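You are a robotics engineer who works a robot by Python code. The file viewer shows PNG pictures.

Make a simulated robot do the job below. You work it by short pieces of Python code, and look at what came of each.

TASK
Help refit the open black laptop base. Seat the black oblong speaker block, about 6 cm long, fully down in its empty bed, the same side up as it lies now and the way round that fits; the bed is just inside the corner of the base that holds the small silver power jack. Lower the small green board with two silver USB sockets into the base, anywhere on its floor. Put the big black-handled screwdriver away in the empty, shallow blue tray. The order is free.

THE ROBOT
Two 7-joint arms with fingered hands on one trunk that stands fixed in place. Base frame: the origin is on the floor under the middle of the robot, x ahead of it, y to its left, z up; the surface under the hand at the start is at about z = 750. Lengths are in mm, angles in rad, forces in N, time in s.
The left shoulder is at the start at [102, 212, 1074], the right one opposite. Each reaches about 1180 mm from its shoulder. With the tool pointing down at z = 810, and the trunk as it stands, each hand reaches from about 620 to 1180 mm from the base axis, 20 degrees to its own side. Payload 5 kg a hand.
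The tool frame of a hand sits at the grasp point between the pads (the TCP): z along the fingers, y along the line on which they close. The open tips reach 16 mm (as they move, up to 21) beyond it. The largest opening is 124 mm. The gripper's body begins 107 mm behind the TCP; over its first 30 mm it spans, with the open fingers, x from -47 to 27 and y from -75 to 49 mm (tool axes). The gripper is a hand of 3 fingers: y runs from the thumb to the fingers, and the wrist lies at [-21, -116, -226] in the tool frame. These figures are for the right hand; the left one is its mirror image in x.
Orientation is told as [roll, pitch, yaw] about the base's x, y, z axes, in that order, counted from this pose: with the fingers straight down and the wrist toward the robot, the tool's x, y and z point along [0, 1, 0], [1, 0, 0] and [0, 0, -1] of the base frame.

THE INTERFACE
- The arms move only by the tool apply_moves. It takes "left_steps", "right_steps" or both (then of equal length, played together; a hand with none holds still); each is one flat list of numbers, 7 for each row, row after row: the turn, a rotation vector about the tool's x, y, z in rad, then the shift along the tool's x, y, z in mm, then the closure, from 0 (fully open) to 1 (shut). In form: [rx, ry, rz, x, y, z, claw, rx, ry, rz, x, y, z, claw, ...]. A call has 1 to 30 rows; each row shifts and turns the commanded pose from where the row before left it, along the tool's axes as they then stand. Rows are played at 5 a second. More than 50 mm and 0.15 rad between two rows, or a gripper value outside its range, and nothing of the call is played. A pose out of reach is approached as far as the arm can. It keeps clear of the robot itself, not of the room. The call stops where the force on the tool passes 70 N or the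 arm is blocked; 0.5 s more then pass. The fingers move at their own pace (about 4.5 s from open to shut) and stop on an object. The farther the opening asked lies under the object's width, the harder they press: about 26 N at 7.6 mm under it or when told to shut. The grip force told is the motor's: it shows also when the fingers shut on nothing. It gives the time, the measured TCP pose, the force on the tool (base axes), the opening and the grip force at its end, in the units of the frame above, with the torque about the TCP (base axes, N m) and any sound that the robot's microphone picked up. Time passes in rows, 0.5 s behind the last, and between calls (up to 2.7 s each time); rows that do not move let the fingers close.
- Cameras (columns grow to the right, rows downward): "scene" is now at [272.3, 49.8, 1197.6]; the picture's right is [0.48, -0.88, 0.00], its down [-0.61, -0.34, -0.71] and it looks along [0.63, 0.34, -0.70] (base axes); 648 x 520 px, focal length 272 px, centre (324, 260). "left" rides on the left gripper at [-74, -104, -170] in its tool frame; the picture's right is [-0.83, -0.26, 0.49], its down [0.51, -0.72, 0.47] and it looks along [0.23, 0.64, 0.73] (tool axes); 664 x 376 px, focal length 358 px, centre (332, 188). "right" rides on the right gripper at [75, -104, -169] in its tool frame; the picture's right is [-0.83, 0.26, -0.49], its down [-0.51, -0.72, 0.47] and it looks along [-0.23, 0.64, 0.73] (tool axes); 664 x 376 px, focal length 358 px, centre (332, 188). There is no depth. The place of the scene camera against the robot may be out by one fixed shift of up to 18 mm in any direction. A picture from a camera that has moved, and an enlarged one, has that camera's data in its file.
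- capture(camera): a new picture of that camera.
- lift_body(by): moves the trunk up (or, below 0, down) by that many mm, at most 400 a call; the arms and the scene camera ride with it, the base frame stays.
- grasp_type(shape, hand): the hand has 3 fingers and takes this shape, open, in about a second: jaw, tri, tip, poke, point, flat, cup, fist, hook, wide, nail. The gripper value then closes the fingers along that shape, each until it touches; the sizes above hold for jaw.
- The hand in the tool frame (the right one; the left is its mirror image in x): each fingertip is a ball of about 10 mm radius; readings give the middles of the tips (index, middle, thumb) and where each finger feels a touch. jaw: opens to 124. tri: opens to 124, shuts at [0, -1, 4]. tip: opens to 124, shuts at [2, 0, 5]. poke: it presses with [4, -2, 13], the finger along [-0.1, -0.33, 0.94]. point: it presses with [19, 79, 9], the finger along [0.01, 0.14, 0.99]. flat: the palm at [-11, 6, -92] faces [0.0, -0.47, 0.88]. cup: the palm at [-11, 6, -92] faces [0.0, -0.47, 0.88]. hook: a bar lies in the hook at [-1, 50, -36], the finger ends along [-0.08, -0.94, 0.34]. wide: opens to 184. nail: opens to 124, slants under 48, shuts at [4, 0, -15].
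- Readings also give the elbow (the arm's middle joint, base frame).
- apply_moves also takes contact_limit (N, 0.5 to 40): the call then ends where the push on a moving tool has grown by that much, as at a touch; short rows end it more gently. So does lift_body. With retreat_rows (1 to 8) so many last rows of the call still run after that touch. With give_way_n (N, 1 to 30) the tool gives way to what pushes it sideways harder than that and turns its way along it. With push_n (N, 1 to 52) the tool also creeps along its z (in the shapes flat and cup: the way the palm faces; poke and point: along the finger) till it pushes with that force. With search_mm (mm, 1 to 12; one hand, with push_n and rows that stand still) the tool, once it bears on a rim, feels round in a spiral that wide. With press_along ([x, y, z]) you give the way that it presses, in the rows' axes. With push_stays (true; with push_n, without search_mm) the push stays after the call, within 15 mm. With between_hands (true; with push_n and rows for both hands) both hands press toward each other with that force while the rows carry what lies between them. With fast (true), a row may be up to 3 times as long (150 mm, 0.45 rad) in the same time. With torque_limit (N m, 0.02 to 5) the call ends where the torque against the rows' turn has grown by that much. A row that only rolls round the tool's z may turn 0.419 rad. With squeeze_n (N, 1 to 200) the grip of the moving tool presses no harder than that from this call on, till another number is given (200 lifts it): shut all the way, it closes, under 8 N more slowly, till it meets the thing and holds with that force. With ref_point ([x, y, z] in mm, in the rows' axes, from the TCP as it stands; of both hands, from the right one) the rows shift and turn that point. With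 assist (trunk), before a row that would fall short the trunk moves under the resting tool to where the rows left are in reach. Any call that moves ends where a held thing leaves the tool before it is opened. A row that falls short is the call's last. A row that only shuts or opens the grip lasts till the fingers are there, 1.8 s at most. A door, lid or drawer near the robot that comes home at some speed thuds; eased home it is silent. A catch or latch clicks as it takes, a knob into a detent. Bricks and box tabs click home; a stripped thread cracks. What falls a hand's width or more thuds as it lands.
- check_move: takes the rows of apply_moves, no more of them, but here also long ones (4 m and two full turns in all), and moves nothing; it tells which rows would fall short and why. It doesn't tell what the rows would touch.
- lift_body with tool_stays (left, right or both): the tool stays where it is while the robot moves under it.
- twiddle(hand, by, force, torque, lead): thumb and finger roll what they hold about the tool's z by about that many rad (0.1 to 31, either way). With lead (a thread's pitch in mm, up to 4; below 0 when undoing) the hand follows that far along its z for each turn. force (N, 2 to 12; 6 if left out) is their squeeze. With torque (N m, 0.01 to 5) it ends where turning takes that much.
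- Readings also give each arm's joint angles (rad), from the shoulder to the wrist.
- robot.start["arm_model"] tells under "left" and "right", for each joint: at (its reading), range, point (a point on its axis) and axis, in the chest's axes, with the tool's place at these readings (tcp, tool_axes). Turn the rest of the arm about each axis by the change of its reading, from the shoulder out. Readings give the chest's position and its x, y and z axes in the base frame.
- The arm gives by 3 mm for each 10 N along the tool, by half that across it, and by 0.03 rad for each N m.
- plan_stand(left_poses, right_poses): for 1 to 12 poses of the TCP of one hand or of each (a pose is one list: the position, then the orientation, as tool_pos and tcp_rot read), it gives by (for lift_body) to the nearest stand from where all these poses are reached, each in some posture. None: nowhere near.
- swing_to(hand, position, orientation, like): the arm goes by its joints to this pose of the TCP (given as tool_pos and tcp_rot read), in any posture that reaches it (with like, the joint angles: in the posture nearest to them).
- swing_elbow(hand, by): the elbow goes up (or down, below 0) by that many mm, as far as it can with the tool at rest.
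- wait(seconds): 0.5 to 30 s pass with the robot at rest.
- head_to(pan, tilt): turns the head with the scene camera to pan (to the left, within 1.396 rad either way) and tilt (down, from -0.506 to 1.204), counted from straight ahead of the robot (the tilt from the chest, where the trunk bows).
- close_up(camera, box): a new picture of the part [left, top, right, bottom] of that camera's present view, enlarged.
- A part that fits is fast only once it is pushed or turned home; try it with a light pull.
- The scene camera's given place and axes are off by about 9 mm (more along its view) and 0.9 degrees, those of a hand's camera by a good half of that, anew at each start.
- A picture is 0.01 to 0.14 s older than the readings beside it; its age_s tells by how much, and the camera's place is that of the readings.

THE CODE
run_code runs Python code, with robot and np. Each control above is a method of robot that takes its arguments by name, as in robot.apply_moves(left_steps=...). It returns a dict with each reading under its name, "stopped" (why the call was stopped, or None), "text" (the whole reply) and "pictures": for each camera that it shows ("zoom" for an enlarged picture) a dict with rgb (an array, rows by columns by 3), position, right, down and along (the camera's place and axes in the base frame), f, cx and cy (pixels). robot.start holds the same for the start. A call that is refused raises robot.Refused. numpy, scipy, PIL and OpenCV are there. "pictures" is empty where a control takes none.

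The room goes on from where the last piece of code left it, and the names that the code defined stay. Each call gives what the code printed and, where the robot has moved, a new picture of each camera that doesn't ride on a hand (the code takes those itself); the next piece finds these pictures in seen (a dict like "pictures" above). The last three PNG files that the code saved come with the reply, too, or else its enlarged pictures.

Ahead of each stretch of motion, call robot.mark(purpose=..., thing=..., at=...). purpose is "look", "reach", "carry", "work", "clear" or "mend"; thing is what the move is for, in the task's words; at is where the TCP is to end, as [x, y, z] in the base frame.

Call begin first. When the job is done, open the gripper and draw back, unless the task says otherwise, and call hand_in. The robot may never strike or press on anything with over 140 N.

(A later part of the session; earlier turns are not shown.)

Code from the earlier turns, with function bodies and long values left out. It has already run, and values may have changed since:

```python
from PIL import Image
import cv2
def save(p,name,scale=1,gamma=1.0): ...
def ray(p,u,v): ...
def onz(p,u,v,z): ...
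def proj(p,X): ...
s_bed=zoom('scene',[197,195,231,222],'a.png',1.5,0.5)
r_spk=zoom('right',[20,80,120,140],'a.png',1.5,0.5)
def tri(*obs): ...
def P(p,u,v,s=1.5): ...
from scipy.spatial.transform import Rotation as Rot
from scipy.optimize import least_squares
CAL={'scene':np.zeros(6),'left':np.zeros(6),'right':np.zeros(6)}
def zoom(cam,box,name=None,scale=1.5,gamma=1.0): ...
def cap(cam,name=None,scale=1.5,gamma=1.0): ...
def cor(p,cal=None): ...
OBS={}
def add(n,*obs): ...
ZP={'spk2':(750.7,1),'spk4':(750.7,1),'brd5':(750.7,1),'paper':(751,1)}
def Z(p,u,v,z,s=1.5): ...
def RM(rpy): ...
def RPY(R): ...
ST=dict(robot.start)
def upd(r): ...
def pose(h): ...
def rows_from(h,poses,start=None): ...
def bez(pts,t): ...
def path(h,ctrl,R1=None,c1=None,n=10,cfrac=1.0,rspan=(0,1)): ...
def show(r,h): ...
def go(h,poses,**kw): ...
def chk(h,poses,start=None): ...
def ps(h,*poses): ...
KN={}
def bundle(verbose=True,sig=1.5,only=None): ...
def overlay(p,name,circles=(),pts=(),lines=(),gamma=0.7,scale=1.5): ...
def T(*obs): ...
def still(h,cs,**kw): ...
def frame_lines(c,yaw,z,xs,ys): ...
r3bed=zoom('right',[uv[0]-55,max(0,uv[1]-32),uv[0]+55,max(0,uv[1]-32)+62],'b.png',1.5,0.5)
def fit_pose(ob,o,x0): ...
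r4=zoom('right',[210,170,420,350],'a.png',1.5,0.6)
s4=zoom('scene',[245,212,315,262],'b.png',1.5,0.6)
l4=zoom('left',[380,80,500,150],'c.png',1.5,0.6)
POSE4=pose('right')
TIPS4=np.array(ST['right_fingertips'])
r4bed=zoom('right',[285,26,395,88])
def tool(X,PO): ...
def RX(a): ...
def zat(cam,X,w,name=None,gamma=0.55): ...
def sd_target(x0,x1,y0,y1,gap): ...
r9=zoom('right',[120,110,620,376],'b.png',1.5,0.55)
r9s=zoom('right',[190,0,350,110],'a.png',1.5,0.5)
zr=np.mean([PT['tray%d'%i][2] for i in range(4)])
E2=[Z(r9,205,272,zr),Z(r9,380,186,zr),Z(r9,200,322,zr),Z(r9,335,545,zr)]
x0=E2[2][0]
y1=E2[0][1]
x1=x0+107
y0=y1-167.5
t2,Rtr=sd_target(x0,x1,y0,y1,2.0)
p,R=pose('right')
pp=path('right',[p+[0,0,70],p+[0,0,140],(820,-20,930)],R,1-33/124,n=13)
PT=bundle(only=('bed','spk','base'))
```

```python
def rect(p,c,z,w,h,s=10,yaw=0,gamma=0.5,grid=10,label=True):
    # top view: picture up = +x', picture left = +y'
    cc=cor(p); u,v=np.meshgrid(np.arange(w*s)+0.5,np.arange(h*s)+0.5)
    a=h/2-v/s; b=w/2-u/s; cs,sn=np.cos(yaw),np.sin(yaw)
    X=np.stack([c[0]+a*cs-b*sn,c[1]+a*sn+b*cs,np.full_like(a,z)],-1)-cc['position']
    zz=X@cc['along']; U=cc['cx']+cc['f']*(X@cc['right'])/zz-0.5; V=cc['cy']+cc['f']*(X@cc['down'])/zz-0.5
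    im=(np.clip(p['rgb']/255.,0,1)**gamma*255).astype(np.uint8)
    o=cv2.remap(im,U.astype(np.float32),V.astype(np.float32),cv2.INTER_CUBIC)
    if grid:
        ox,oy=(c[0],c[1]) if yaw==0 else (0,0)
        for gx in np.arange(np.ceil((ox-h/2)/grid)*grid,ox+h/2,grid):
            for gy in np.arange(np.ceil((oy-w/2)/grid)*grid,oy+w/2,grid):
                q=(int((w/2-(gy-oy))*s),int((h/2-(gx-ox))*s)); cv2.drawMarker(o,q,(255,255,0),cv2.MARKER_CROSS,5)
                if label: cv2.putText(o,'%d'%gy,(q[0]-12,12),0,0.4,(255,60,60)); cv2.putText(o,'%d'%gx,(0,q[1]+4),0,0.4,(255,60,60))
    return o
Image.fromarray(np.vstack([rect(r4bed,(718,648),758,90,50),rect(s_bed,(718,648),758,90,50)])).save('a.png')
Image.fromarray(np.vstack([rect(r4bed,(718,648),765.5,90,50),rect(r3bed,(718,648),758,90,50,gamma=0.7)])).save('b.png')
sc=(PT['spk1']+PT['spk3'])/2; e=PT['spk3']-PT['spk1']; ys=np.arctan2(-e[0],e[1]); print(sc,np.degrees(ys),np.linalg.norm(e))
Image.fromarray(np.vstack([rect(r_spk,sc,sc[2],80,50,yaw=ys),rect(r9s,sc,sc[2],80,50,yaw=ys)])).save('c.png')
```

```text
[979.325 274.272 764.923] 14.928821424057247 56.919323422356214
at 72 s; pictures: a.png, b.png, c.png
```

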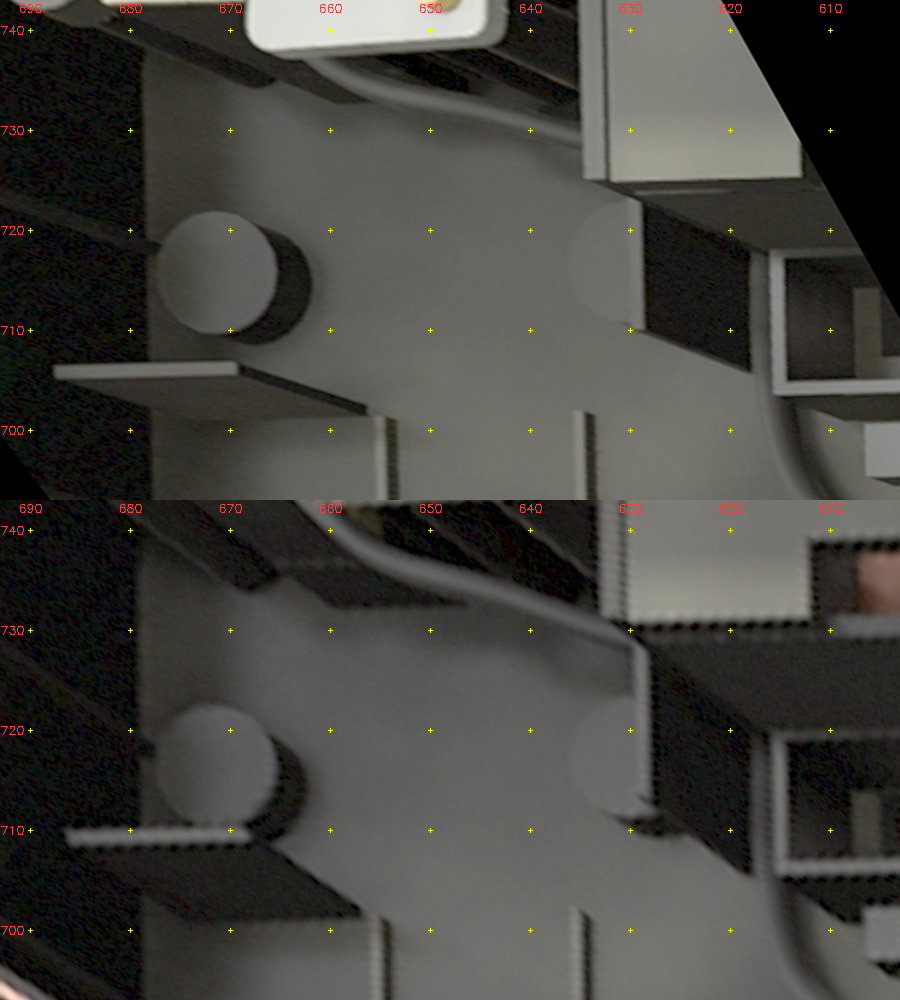

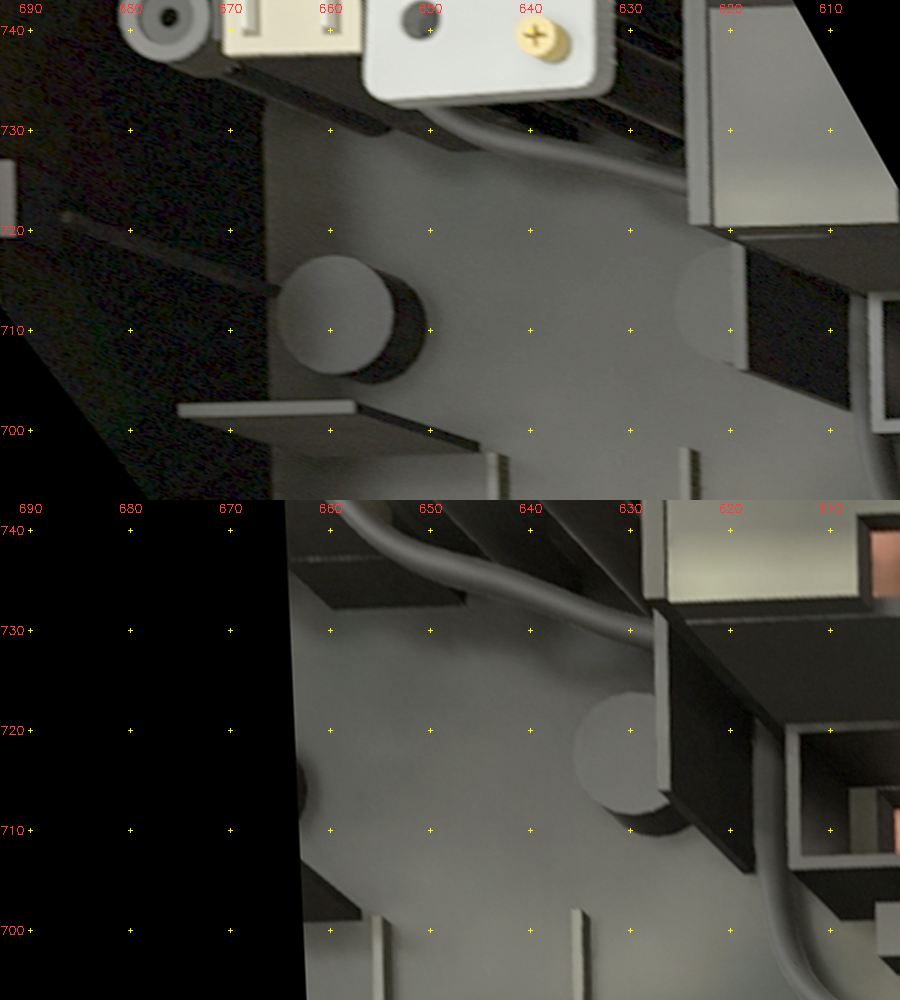

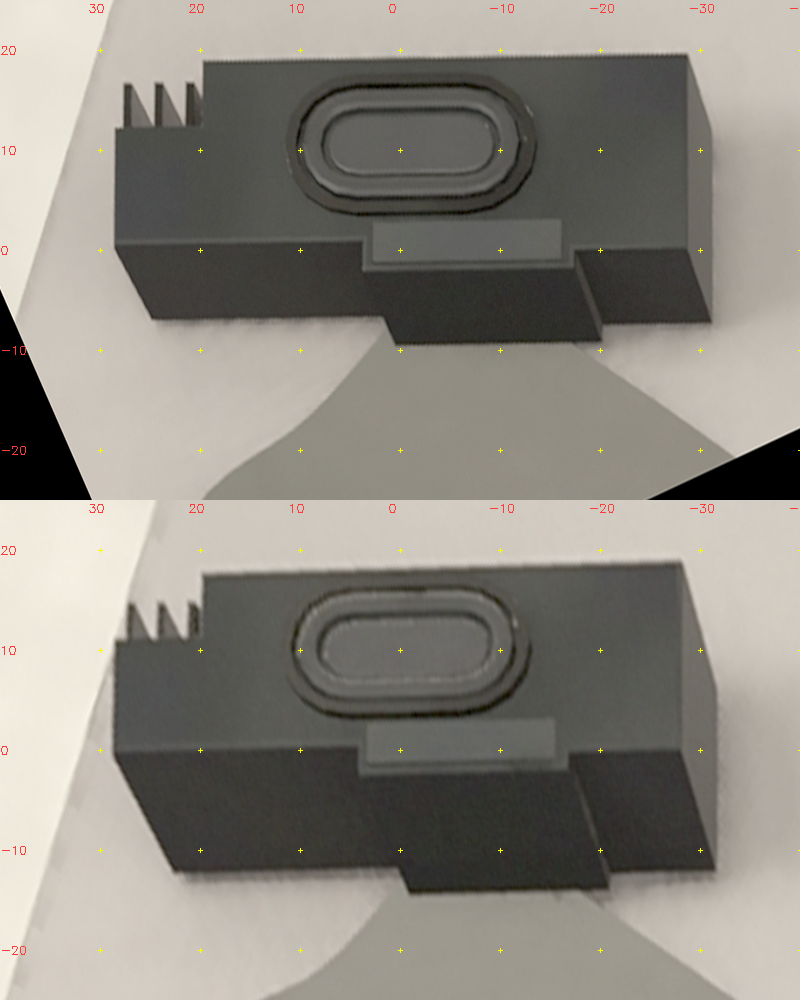

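```python
def D(r,p,y): return RM(np.radians([r,p,y]))
pick=[(np.array([700,420,960.]),D(0,0,8),0.5),(np.array([988,270,830.]),D(0,0,15),0.7),(np.array([988,270,768.]),D(0,0,15),0.7),(np.array([988,270,830.]),D(0,0,15),0.7)]
for name,ys in (('ccw',(60,120,181)),('cw',(-50,-115,-179))):
    seq=pick+[(np.array([900,390,850.]),D(0,5,ys[0]),1),(np.array([800,530,850.]),D(0,13,ys[1]),1),(np.array([712,654,830.]),D(0,21,ys[2]),1),(np.array([712,654,781.]),D(0,21,ys[2]),1)]
    print(name); chk('left',seq)
print(ps('left',[712,654,781,0,np.radians(21),np.radians(181)]))
print(ps('left',[988,270,768,0,0,np.radians(-165)]))
AM=robot.start['arm_model']
def fk(h,q):
    m=AM[h]; Tm=np.eye(4); pts=[]
    for i in range(7):
        P_=np.array(m['point'][i]); pts.append((Tm@np.r_[P_,1])[:3])
        Rr=Rot.from_rotvec(np.array(m['axis'][i])/np.linalg.norm(m['axis'][i])*(q[i]-m['at'][i])).as_matrix()
        A=np.eye(4);A[:3,:3]=Rr;A[:3,3]=P_-Rr@P_;Tm=Tm@A
    C=np.array(ST['chest axes']).T; c=np.array(ST['chest position'])
    return c+C@(Tm@np.r_[m['tcp'],1])[:3],C@Tm[:3,:3]@np.array(m['tool_axes']).T,[c+C@x for x in pts]
def ik(h,p,R,q0):
    lo,hi=np.array(AM[h]['range']).T
    def f(q):
        a,B,_=fk(h,q); return np.r_[a-p,300*Rot.from_matrix(R.T@B).as_rotvec(),1.0*(q-q0),0.3*((q-(lo+hi)/2)/((hi-lo)/2))**5]
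    s=least_squares(f,np.clip(q0,lo+1e-3,hi-1e-3),bounds=(lo,hi)); return s.x,np.linalg.norm(s.fun[:6])
for name,ys in (('ccw',(60,120,181)),('cw',(-50,-115,-179))):
    q=np.array(ST['left_joint angles']); print(name)
    for p_,R_,_ in pick+[(np.array([900,390,850.]),D(0,5,ys[0]),1),(np.array([800,530,850.]),D(0,13,ys[1]),1),(np.array([712,654,830.]),D(0,21,ys[2]),1),(np.array([712,654,781.]),D(0,21,ys[2]),1)]:
        q,e=ik('left',p_,R_,q); print(p_,q.round(2),round(e,1),fk('left',q)[2][3].round(0))
lft=zoom('scene',[60,60,260,220],'a.png',1.5,0.7)
```

```text
ccw
every row is in reach
left fingertips at the last pose, as now bent (base frame): [[647.0, 661.0, 753.0], [648.0, 636.0, 752.0], [780.0, 655.0, 807.0]]
cw
every row is in reach
left fingertips at the last pose, as now bent (base frame): [[647.0, 661.0, 753.0], [648.0, 636.0, 752.0], [780.0, 655.0, 807.0]]
by: -100.0
by: None
ccw
[700. 420. 960.] [-0.28  1.79  1.1   2.06  1.28 -1.22  0.88] 0.0 [ 218.  673. 1141.]
[988. 270. 830.] [-0.71  2.49  1.16  1.32  1.23 -0.98  1.11] 0.0 [ 495.  477. 1145.]
[988. 270. 768.] [-0.79  2.5   1.14  1.31  1.16 -0.92  1.16] 0.0 [ 502.  474. 1115.]
[988. 270. 830.] [-0.72  2.48  1.18  1.32  1.22 -0.99  1.1 ] 0.0 [ 495.  479. 1141.]
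[900. 390. 850.] [-0.63  2.36  1.12  1.44  1.25 -1.43  1.73] 0.0 [ 452.  527. 1165.]
[800. 530. 850.] [-0.59  2.18  1.09  1.38  1.53 -1.74  2.45] 0.0 [ 391.  586. 1156.]
[712. 654. 830.] [-0.11  2.37  0.01  1.35  2.44 -1.27  3.  ] 0.0 [ 364.  544. 1300.]
[712. 654. 781.] [-0.19  2.37  0.02  1.34  2.44 -1.2   3.  ] 0.0 [ 380.  545. 1277.]
cw
[700. 420. 960.] [-0.28  1.79  1.1   2.06  1.28 -1.22  0.88] 0.0 [ 218.  673. 1141.]
[988. 270. 830.] [-0.71  2.49  1.16  1.32  1.23 -0.98  1.11] 0.0 [ 495.  477. 1145.]
[988. 270. 768.] [-0.79  2.5   1.14  1.31  1.16 -0.92  1.16] 0.0 [ 502.  474. 1115.]
[988. 270. 830.] [-0.72  2.48  1.18  1.32  1.22 -0.99  1.1 ] 0.0 [ 495.  479. 1141.]
[900. 390. 850.] [-0.93  2.23  1.59  1.21  1.89 -1.13 -0.65] 0.0 [ 422.  570. 1075.]
[800. 530. 850.] [-0.9   2.17  1.57  1.07  1.97 -1.73 -1.87] 0.0 [ 403.  586. 1083.]
[712. 654. 830.] [-0.83  1.92  1.45  1.35  1.65 -1.83 -3.  ] 0.0 [ 297.  650. 1088.]
[712. 654. 781.] [-0.97  1.92  1.54  1.34  1.61 -1.78 -3.  ] 0.1 [ 298.  650. 1065.]
at 72 s; pictures: scene, a.png
```

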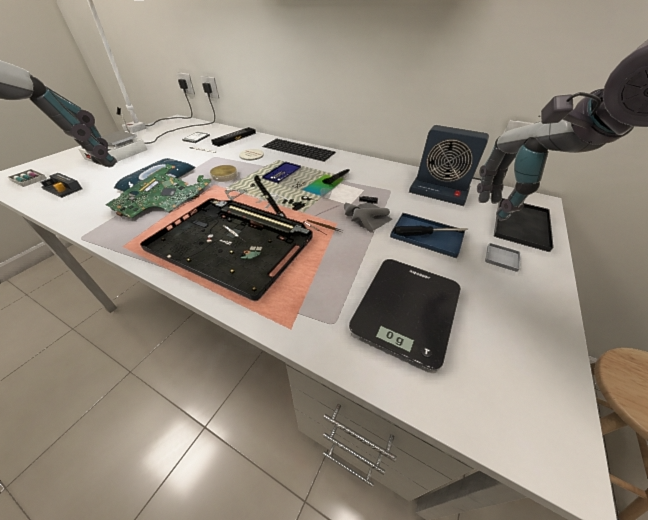

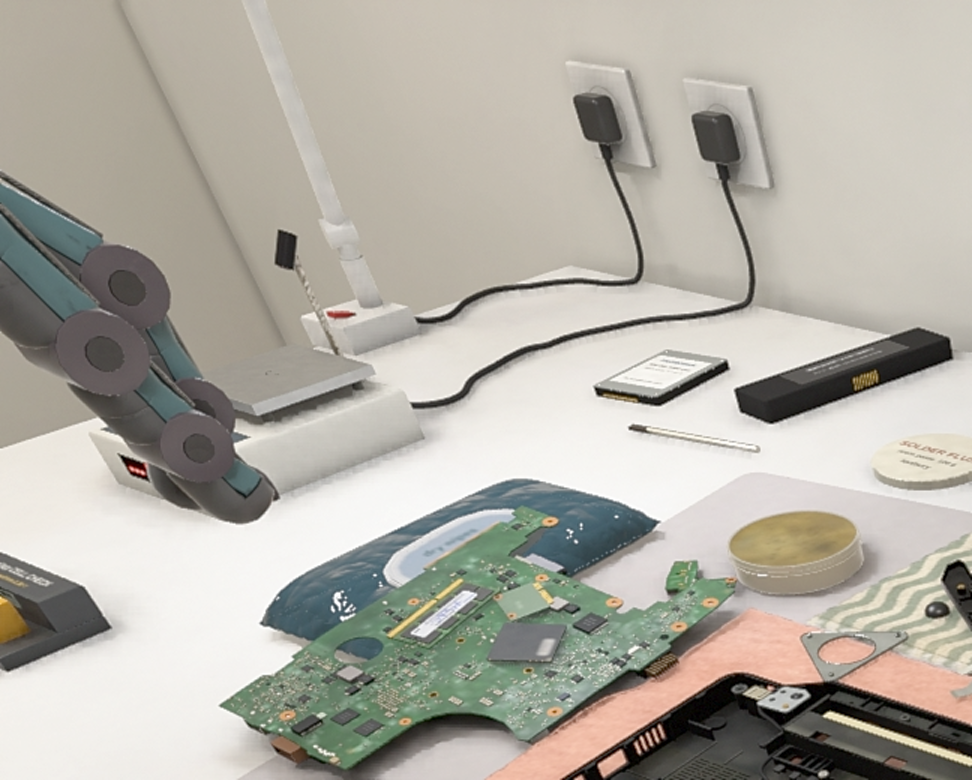

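```python
print('lamp base',Z(lft,360,320,770))
for name,ys in (('ccw',(60,120,188)),('cw',(-50,-115,-186))):
    seq=pick+[(np.array([900,390,850.]),D(0,5,ys[0]),1),(np.array([800,530,850.]),D(0,13,ys[1]),1),(np.array([712,654,830.]),D(0,21,ys[2]),1),(np.array([712,654,781.]),D(0,21,ys[2]),1)]
    print(name); chk('left',seq)
robot.mark(purpose='reach',thing='black oblong speaker block',at=[991,270.5,768])
Rk=D(0,0,15)
pp=path('left',[(960,285,980),(991,270.5,800)],Rk,1-36/124,n=22,cfrac=0.85)
chk('left',pp)
r=go('left',pp)
POSE11=pose('left'); TIPS11=np.array(ST['left_fingertips'])
X=[988,276,770]
l11=zoom('left',[260,170,480,350],'a.png',1.5,0.5); r11=zat('right',X,130,'b.png'); s11=zat('scene',X,60,'c.png')
L11=cap('left')
```

```text
lamp base [1039.54  1457.995  770.   ]
ccw
every row is in reach
left fingertips at the last pose, as now bent (base frame): [[647.0, 653.0, 753.0], [650.0, 629.0, 752.0], [779.0, 663.0, 807.0]]
cw
left hand would fall short: row 7, 8 (row 7: joint 7 at its end (1 is at the shoulder); short by 12.0 mm and 0.105 rad; another posture of the arm reaches the last pose; with assist the robot looks for a place from which the rows are in reach)
left fingertips at the last pose, as now bent (base frame): [[648.0, 669.0, 753.0], [646.0, 644.0, 752.0], [779.0, 646.0, 807.0]]
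every row is in reach
left fingertips at the last pose, as now bent (base frame): [[1062.0, 279.0, 798.0], [1055.0, 304.0, 797.0], [921.0, 251.0, 800.0]]
t 76.9 stopped: None
   left_tool_pos: [990.9, 268.9, 800.8]
   left_tcp_rot: [-0.001, -0.003, 0.262]
   left_ft_force: [0.0, -0.5, -0.4]
   left_torque: [-0.01, -0.01, -0.02]
   left_width: 36.5
   left_gripper_force: 0.1
   left_shape: jaw
   left_fingertips: [[-8.8, 27.5, 4.8], [15.2, 26.5, 4.6], [-0.1, -30.0, 2.8]]
   left_joint angles: [-0.691, 2.52, 1.038, 1.307, 1.251, -0.892, 1.161]
   left_elbow: [499.5, 465.2, 1156.0]
   left joints allow a turn about the tool's z of: [1.222, -0.349]
   trunk travel left (down, up): [-263.0, 300.0]
   chest position: [84.9, -0.5, 1085.1]
at 77 s; pictures: scene, a.png, b.png, c.png
```

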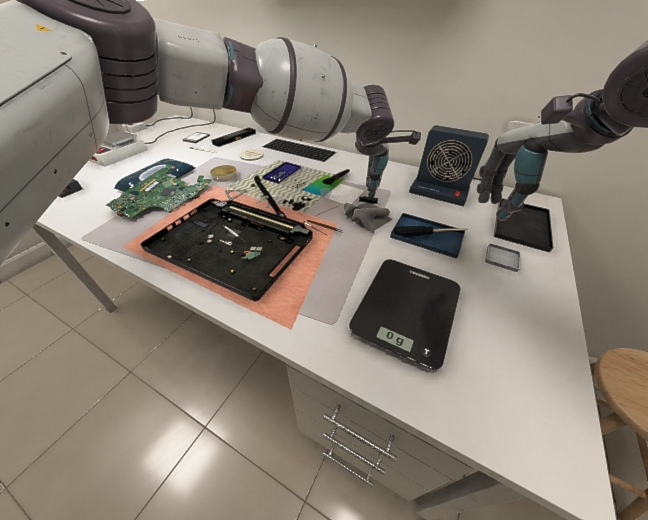

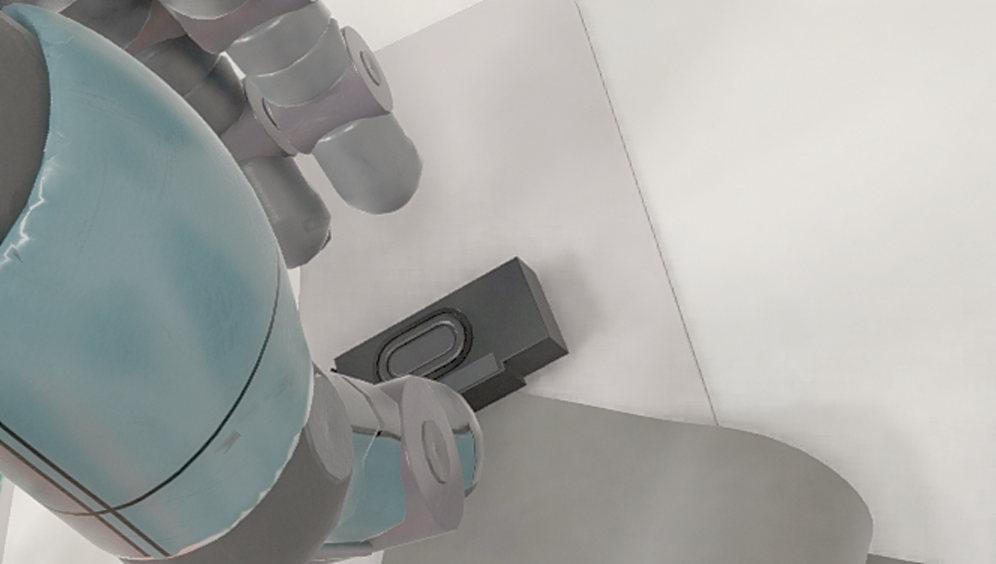

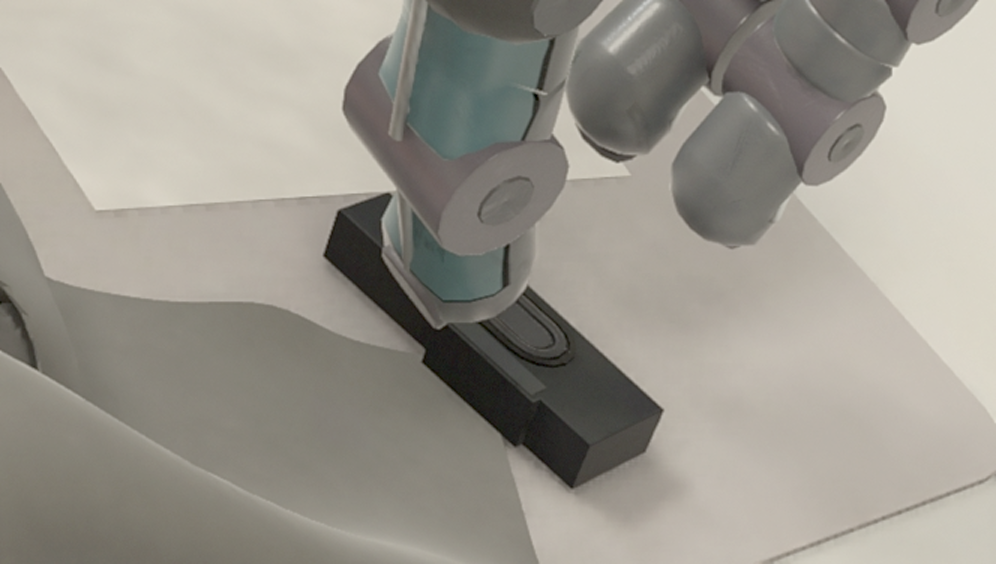

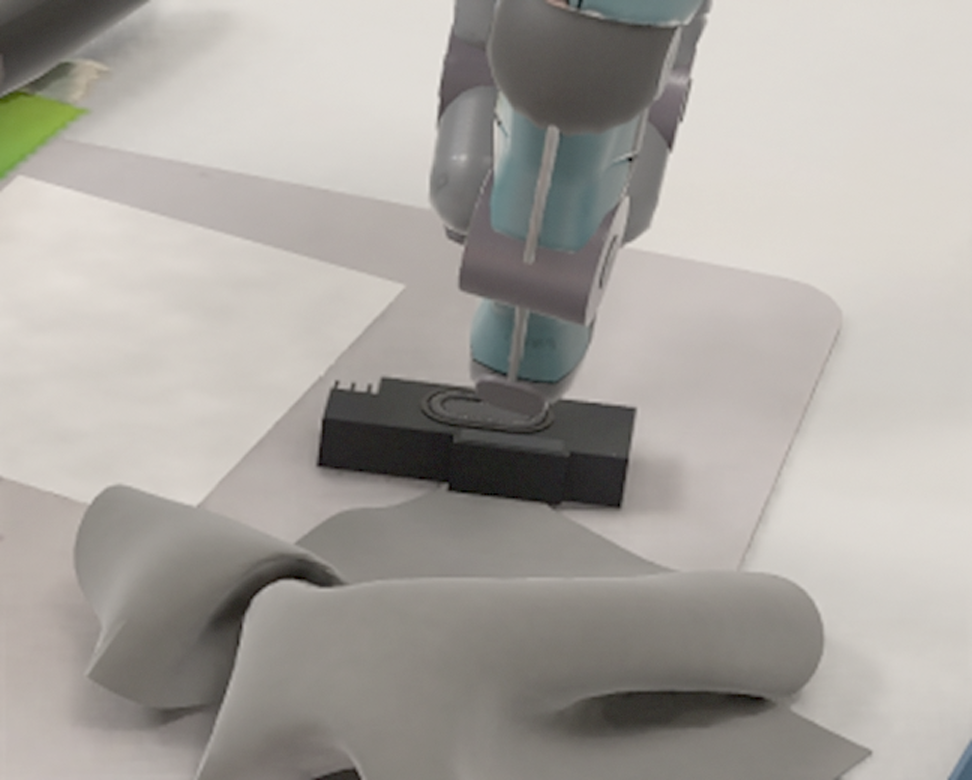

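```python
SHOT={}
def key(p): return (p['cam'],)+tuple(np.round(p['position'],1))+tuple(np.round(p['along'],4))
def base_R(p):
    if '_R' not in p:
        R=np.array([p['right'],p['down'],p['along']],float).T; U,_,Vt=np.linalg.svd(R); p['_R']=U@Vt
    return p['_R']
def cor(p,cal=None):
    c=CAL[p['cam']]+SHOT.get(key(p),0); R=base_R(p); R2=R@Rot.from_rotvec(c[:3]).as_matrix()
    return dict(position=np.array(p['position'])+R@c[3:],right=R2[:,0],down=R2[:,1],along=R2[:,2],f=p['f'],cx=p['cx'],cy=p['cy'])
def bundle(only=None,verbose=True):
    names=list(OBS); cams=['scene','left','right']
    ks=sorted({key(p) for n in names for p,_,_ in OBS[n]}); nk=len(ks)
    rows=[(i,cams.index(p['cam']),ks.index(key(p)),base_R(p),np.array(p['position']),(u-p['cx'])/p['f'],(v-p['cy'])/p['f'],np.hypot(1.0/p['f'],0.0003)*(3 if n in KN else 1)) for i,n in enumerate(names) for p,u,v in OBS[n]]
    I,Cc,K,RR,PP,U,V,SG=[np.array(c) for c in zip(*rows)]
    X0=[KN[n][0] if n in KN else tri(*[(cor(p),u,v) for p,u,v in OBS[n]])[0] for n in names]
    x0=np.concatenate([CAL[c] for c in cams]+[SHOT.get(k,np.zeros(6)) for k in ks]+X0)
    pc=np.array([[.01]*3+[6,6,9]])*np.array([[1.2],[.6],[.6]]); pk=np.array([.0015]*3+[.7]*3)
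    zi=[names.index(n) for n in ZP]; zv=np.array([ZP[n] for n in ZP]); ki=[names.index(n) for n in KN]; kv=np.array([KN[n][0] for n in KN]); kw=np.array([KN[n][1] for n in KN])
    def parts(x): return x[:18].reshape(3,6),x[18:18+6*nk].reshape(nk,6),x[18+6*nk:].reshape(-1,3)
    def err(x):
        cal,sh,X=parts(x); c=cal[Cc]+sh[K]
        d=np.einsum('nji,nj->ni',RR,X[I]-PP)-c[:,3:]; d=Rot.from_rotvec(-c[:,:3]).apply(d)
        return np.c_[d[:,0]/d[:,2]-U,d[:,1]/d[:,2]-V],d[:,2]
    def res(x):
        cal,sh,X=parts(x); e,_=err(x)
        return np.r_[(cal/pc).ravel(),(sh/pk).ravel(),(e/SG[:,None]).ravel(),(X[zi,2]-zv[:,0])/zv[:,1],((X[ki]-kv)/kw[:,None]).ravel()]
    s=least_squares(res,x0,loss='soft_l1',f_scale=2,x_scale='jac',max_nfev=30)
    cal,sh,X=parts(s.x)
    for i,c in enumerate(cams): CAL[c]=cal[i]
    for i,k in enumerate(ks): SHOT[k]=sh[i]
    e,dist=err(s.x); em=np.linalg.norm(e,axis=1)*dist
    sd=parts(np.sqrt(np.diag(np.linalg.inv(s.jac.T@s.jac))))
    if verbose:
        print('cost',s.cost)
        for i,c in enumerate(cams): print(c,np.degrees(cal[i,:3]),cal[i,3:],'+-',sd[0][i,3:].round(1))
        for i,n in enumerate(names):
            if only is None or n.startswith(only): print(n,X[i].round(1),em[I==i].round(2).tolist(),sd[2][i].round(1),(X[i]-KN[n][0]).round(1) if n in KN else '')
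    return {n:X[i] for i,n in enumerate(names)}
add('spk0',(l11,517,257),(r11,663,411),(s11,636,408)); add('spk1',(l11,549,336),(r11,588,446),(s11,628,459)); add('spk2',(l11,569,352),(r11,573,488),(s11,621,507)); add('spk5',(l11,334,359),(s11,382,378))
add('spk3',(r11,338,211),(s11,324,420)); add('spk4',(r11,323,255),(s11,318,464)); add('paper',(r11,632,175),(s11,406,286)); add('paper2',(r11,95,210),(r9s,143,184)); add('tray4',(s11,873,751))
add('spk6',(l11,538,275),(r11,646,452),(r9s,673,441),(r_spk,798,346))
add('spk7',(l11,527,383),(r11,516,446),(r9s,558,434),(r_spk,616,442))
add('spk8',(r11,422,359),(r9s,466,345),(r_spk,403,377))
W11=[POSE11[0]+POSE11[1]@t for t in TIPS11]
add('f2i',(l11,371,161),(r11,733,180)); KN['f2i']=(W11[0],1.0)
add('f2m',(r11,628,90),(l11,283,220)); KN['f2m']=(W11[1],1.0)
KN['f1t']=(KN['f1t'][0],3.0)
add('f3i',(s4,290,218),(r4,571,163),(l4,180,340)); KN['f3i']=(POSE4[0]+POSE4[1]@TIPS4[0],1.0)
add('f2cap',(l11,436,452),(r11,507,200),(s11,609,260)); add('f2icap',(l11,370,66),(r11,846,143))
PT=bundle(only=('spk','f','paper','bed'))
for k in ('spk0','spk1','spk2','spk3','spk5','spk6','spk7','spk8','f2cap','f2icap'): print(k,tool(PT[k],POSE11).round(1))
```

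```text
cost 50.830288239572084
scene [ 0.76   0.451 -0.078] [ 2.951 -7.822  4.229] +- [1.8 1.8 1.4]
left [0.133 0.169 0.167] [-1.59  -1.249 -4.355] +- [1.1 1.1 1.3]
right [-0.214 -0.008 -0.099] [ 8.206 -1.766  6.794] +- [0.8 0.9 0.8]
spk0 [1007.8  252.6  762.2] [0.19, 0.18, 0.17, 0.14, 0.11, 0.19, 0.05] [0.8 0.7 0.8] 
spk1 [988.3 247.2 763.3] [0.16, 0.11, 0.21, 0.25, 0.36, 0.06] [0.8 0.7 0.8] 
spk2 [988.  247.  753.1] [0.19, 0.09, 0.15, 0.07, 0.08, 0.15, 0.06] [0.8 0.7 0.7] 
spk3 [973.7 302.2 763.1] [0.21, 0.21, 0.75, 0.23, 0.05, 0.07] [0.8 0.7 0.7] 
spk4 [973.3 302.2 753.4] [0.2, 0.07, 0.44, 0.06, 0.1, 0.13, 0.29] [0.8 0.7 0.7] 
spk5 [994.7 299.  762.3] [0.12, 0.03, 0.09, 0.12, 0.14, 0.16] [0.8 0.7 0.8] 
paper [1045.7  313.8  752.6] [0.21, 0.22, 0.16, 0.27, 0.15, 0.21, 0.18] [1.  0.8 0.8] 
f1i [763.4 213.9 810.1] [0.61, 0.44] [1.2 0.9 1.2] [-1.1 -1.2 -0.2]
f1t [692.3 210.3 808.7] [0.22, 0.53] [1.3 1.2 2.1] [ 0.5 -0.1 -2.6]
bed_screw [731.5 624.1 775.1] [0.05, 0.06, 0.03] [1.  1.2 0.5] 
bed_h1 [733.8 636.9 774.2] [0.07, 0.07, 0.07] [1.  1.3 0.5] 
bed_h2 [743.3 637.2 774.1] [0.05, 0.01, 0.06] [1.  1.3 0.5] 
bed_r1 [700.7 633.7 758.5] [0.01, 0.31, 0.12] [0.9 1.1 0.3] 
bed_r2 [686.5 633.6 758.4] [0.06, 0.04, 0.07] [0.9 1.1 0.3] 
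bed_r3 [700.3 653.8 758.5] [0.06, 0.31, 0.05] [0.9 1.2 0.3] 
bed_ribRt [705.2 617.6 765.6] [0.06, 0.43, 0.1] [0.9 1.1 0.5] 
bed_ribRb [704.7 616.7 758.2] [0.25, 0.35, 0.2] [0.9 1.1 0.3] 
bed_ribLb [700.8 656.3 757.9] [0.15, 0.22, 0.07] [0.9 1.2 0.3] 
bed_box [700.  608.2 762.9] [0.03, 0.03, 0.03] [0.9 1.1 0.5] 
fb_hole [700.1 420.4 770.5] [0.05, 0.07, 0.03] [0.9 0.7 1. ] 
fb_ring [678.2 400.  767.6] [0.27, 0.22, 0.24] [0.9 0.7 1. ] 
fb_e [662.6 418.4 765.2] [0.22, 0.16, 0.11] [0.8 0.7 1. ] 
fb_a [703.2 421.1 771.6] [0.37, 0.3, 0.03] [0.9 0.7 1. ] 
fb_b [682.1 428.3 767.2] [0.56, 0.28, 0.21] [0.9 0.7 1. ] 
fb_pcb [690.7 392.9 770.5] [0.06, 0.05, 0.12] [1.  0.7 1.2] 
fb_u4 [691.8 389.7 769.5] [0.04, 0.06] [1.1 0.7 1.2] 
bed_boss [736.9 667.5 770.6] [0.03, 0.05] [1.2 1.9 0.9] 
bed_ribLt1 [700.7 673.1 766.6] [0.05, 0.11] [1.  1.6 0.8] 
bed_ribLt2 [701.4 656.4 765.9] [0.04, 0.08] [1.  1.5 0.8] 
bed_padL [713.3 666.9 760.6] [0.06, 0.14] [1.1 1.7 0.8] 
bed_jack [731.8 658.3 772.5] [0.03, 0.06] [1.2 1.8 0.9] 
bed_plNL [726.5 641.2 774.3] [0.31, 0.27, 0.18] [1.  1.3 0.5] 
bed_plNR [726.3 618.7 775.3] [0.21, 0.42, 0.18] [1.  1.2 0.5] 
bed_wribT [717.  676.5 771.1] [0.07, 0.15] [1.1 1.7 0.8] 
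bed_batt [714.8 611.5 773.6] [0.08, 0.33, 0.07] [0.9 1.1 0.5] 
paper2 [940.4 317.  752.7] [0.07, 0.06] [3.8 4.9 5.1] 
spk6 [1007.4  252.3  752. ] [0.37, 0.23, 0.29, 0.19] [1.  0.8 1. ] 
spk7 [983.1 257.2 753.4] [0.29, 0.02, 0.09, 0.11] [0.9 0.8 1. ] 
spk8 [976.6 277.  754.4] [0.12, 0.14, 0.06] [1.  0.9 1.1] 
f2i [1020.   268.3  796.9] [0.43, 0.43] [0.8 0.8 0.9] [0.2 0.8 0.8]
f2m [1012.9  290.4  796.5] [0.34, 0.16] [0.8 0.8 0.8] [ 0.3 -0.1  0.2]
f3i [701.3 442.3 791.6] [0.32, 0.31, 0.28] [0.8 0.7 0.8] [-0.7  0.2 -0.5]
f2cap [952.9 246.2 821.6] [0.04, 0.07, 0.09] [0.8 0.7 0.8] 
f2icap [1031.8  259.8  812.3] [0.04, 0.04] [1.6 1.3 1.6] 
spk0 [-20.1  12.   38.7]
spk1 [-20.3  -8.2  37.5]
spk2 [-20.4  -8.6  47.7]
spk3 [36.7 -8.1 37.6]
spk5 [28.2 11.3 38.6]
spk6 [-20.3  11.5  48.8]
spk7 [ -9.2 -10.7  47.4]
spk8 [ 11.6 -11.9  46.4]
f2cap [-12.1 -42.5 -20.9]
f2icap [-19.4  37.2 -11.3]
at 77 s; pictures: none, as the robot has not moved
```

```python
g=POSE11[0]+POSE11[1]@np.array([1.2,1.9,0]); print(g)
robot.mark(purpose='reach',thing='black oblong speaker block',at=[float(g[0]),float(g[1]),768])
c=1-26/124
pp=[(np.array([g[0],g[1],z]),Rk,c) for z in (797,792,787,782,778,775,772.5,770.5,769,768,767,766,765)]
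r=go('left',pp,contact_limit=2.5)
X=[988,276,762]
l12=zoom('left',[260,170,480,350],'a.png',1.5,0.5); r12=zat('right',X,130,'b.png'); s12=zat('scene',X,60,'c.png')
POSE12=pose('left')
for k in ('spk0','spk1','spk7','spk8'): print(k,tool(PT[k],POSE12).round(1))
```

```text
[992.424 270.551 800.804]
t 80.0 stopped: stopped in row 13 (left hand): the force on the tool changed by as much as was asked; the commanded pose now lies on the row's line, as far along as the tool got
   left_tool_pos: [992.8, 271.4, 768.0]
   left_tcp_rot: [-0.001, -0.003, 0.262]
   left_ft_force: [1.0, -0.3, -0.1]
   left_torque: [0.01, -0.01, 0.0]
   left_width: 25.3
   left_gripper_force: 0.1
   left_shape: jaw
   left_fingertips: [[-8.2, 22.0, 4.2], [15.7, 22.6, 5.9], [-0.7, -23.5, 4.0]]
   left_joint angles: [-0.728, 2.531, 1.021, 1.288, 1.227, -0.853, 1.183]
   left_elbow: [508.8, 461.2, 1139.4]
   left joints allow a turn about the tool's z of: [1.222, -0.349]
   trunk travel left (down, up): [-263.0, 300.0]
   chest position: [84.7, -0.7, 1085.1]
   stopped in row 13 (left hand): the force on the tool changed by as much as was asked; the commanded pose now lies on the row's line, as far along as the tool got
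spk0 [-22.1   9.6   5.9]
spk1 [-22.2 -10.6   4.7]
spk7 [-11.2 -13.1  14.6]
spk8 [  9.6 -14.3  13.6]
at 80 s; pictures: scene, a.png, b.png, c.png
```

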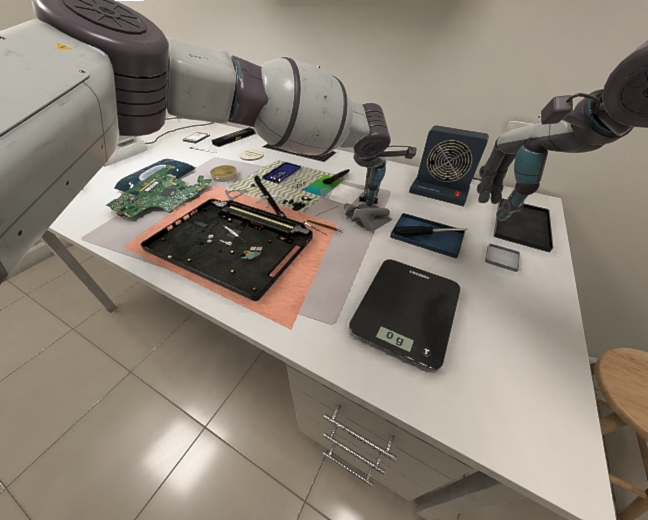

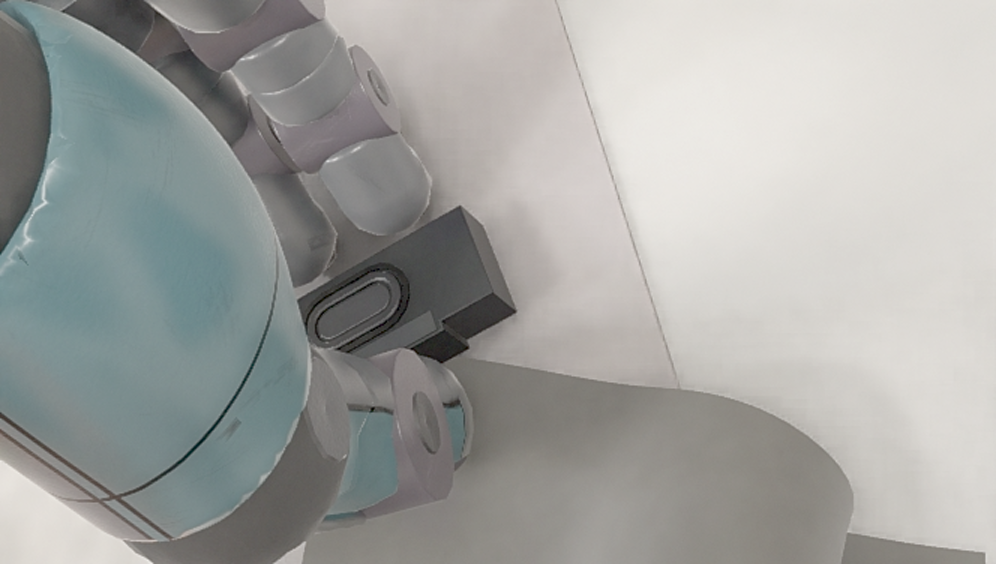

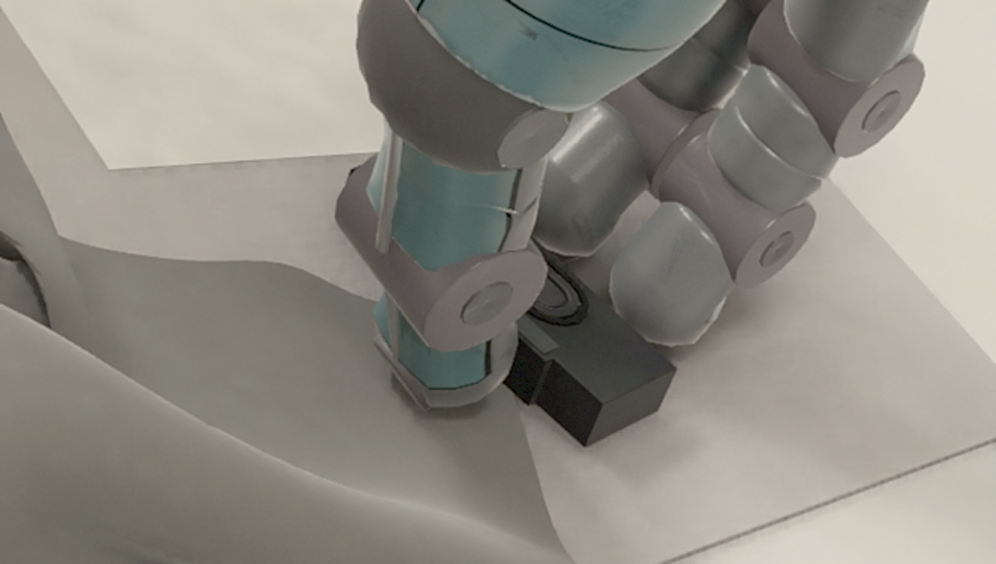

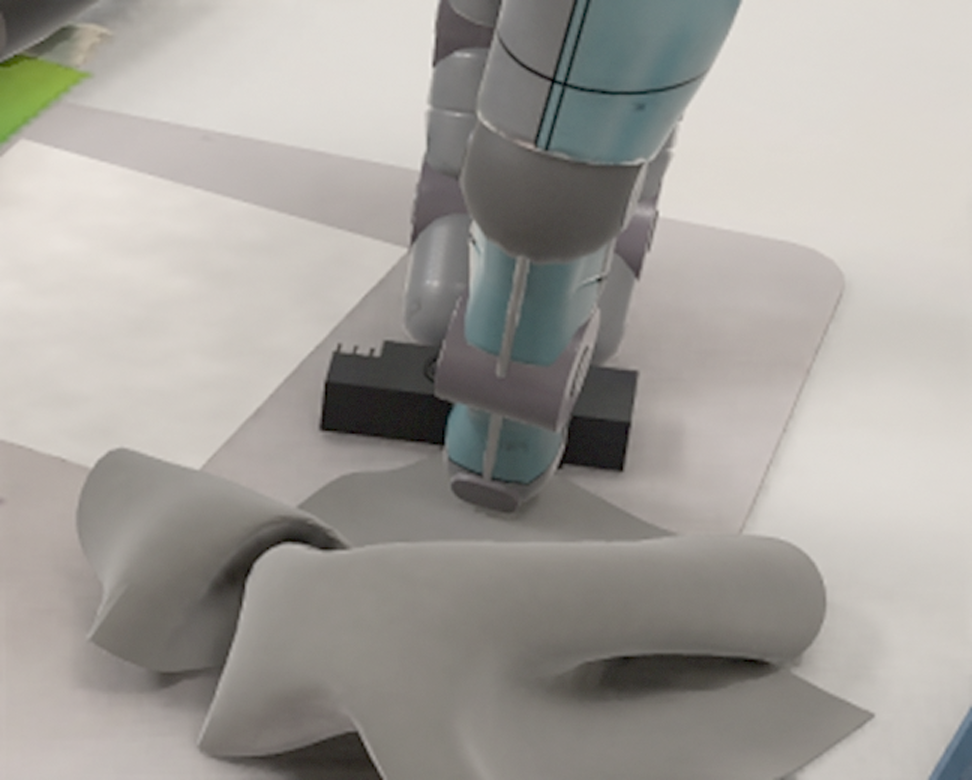

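```python
r=still('left',[1,1],squeeze_n=8)
l13a=zoom('left',[260,170,480,350],'a.png',1.5,0.5)
robot.mark(purpose='carry',thing='black oblong speaker block',at=[712,653,781])
p,R=pose('left')
r=go('left',[(p+[0,0,dz],R,1) for dz in (2,6,12,18)])
POSE13=pose('left')
l13=zoom('left',[260,170,480,350],'b.png',1.5,0.5); r13=zat('right',POSE13[0]-[0,0,8],130,'c.png'); s13=zat('scene',POSE13[0]-[0,0,8],50)
```

```text
t 81.2 stopped: None
   left_tool_pos: [993.9, 272.2, 768.8]
   left_tcp_rot: [-0.001, -0.003, 0.262]
   left_ft_force: [-0.6, -1.0, 2.1]
   left_mean force: [0.09, 0.07, 1.36]
   left_torque: [-0.02, 0.04, 0.0]
   left_width: 12.9
   left_gripper_force: 8.3
   left_shape: jaw
   left_fingertips: [[-9.0, 17.2, 4.6], [15.8, 17.6, 5.0], [-0.2, -21.4, 3.7]]
   left_touch: [[-8.8, 10.1, 7.1], [16.1, 9.1, 6.0], [-0.8, -13.1, 6.5]]
   left_joint angles: [-0.728, 2.531, 1.023, 1.288, 1.227, -0.853, 1.183]
   left_elbow: [508.8, 461.2, 1139.4]
   left joints allow a turn about the tool's z of: [1.222, -0.349]
   trunk travel left (down, up): [-263.0, 300.0]
   chest position: [84.6, -0.8, 1085.2]
t 82.4 stopped: None
   left_tool_pos: [991.8, 270.8, 787.4]
   left_tcp_rot: [-0.001, -0.003, 0.264]
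   left_ft_force: [-0.3, -0.3, -0.3]
   left_torque: [0.0, -0.04, -0.01]
   left_width: 12.9
   left_gripper_force: 7.7
   left_shape: jaw
   left_fingertips: [[-9.0, 17.2, 4.6], [15.8, 17.6, 5.0], [-0.2, -21.4, 3.7]]
   left_touch: [[-9.2, 9.0, 7.3], [17.1, 8.8, 5.9], [0.9, -13.5, 6.2]]
   left_joint angles: [-0.705, 2.527, 1.025, 1.297, 1.244, -0.869, 1.169]
   left_elbow: [503.8, 464.5, 1148.4]
   left joints allow a turn about the tool's z of: [1.222, -0.349]
   trunk travel left (down, up): [-263.0, 300.0]
   chest position: [84.7, -0.7, 1085.2]
at 82 s; pictures: scene, a.png, b.png, c.png
```

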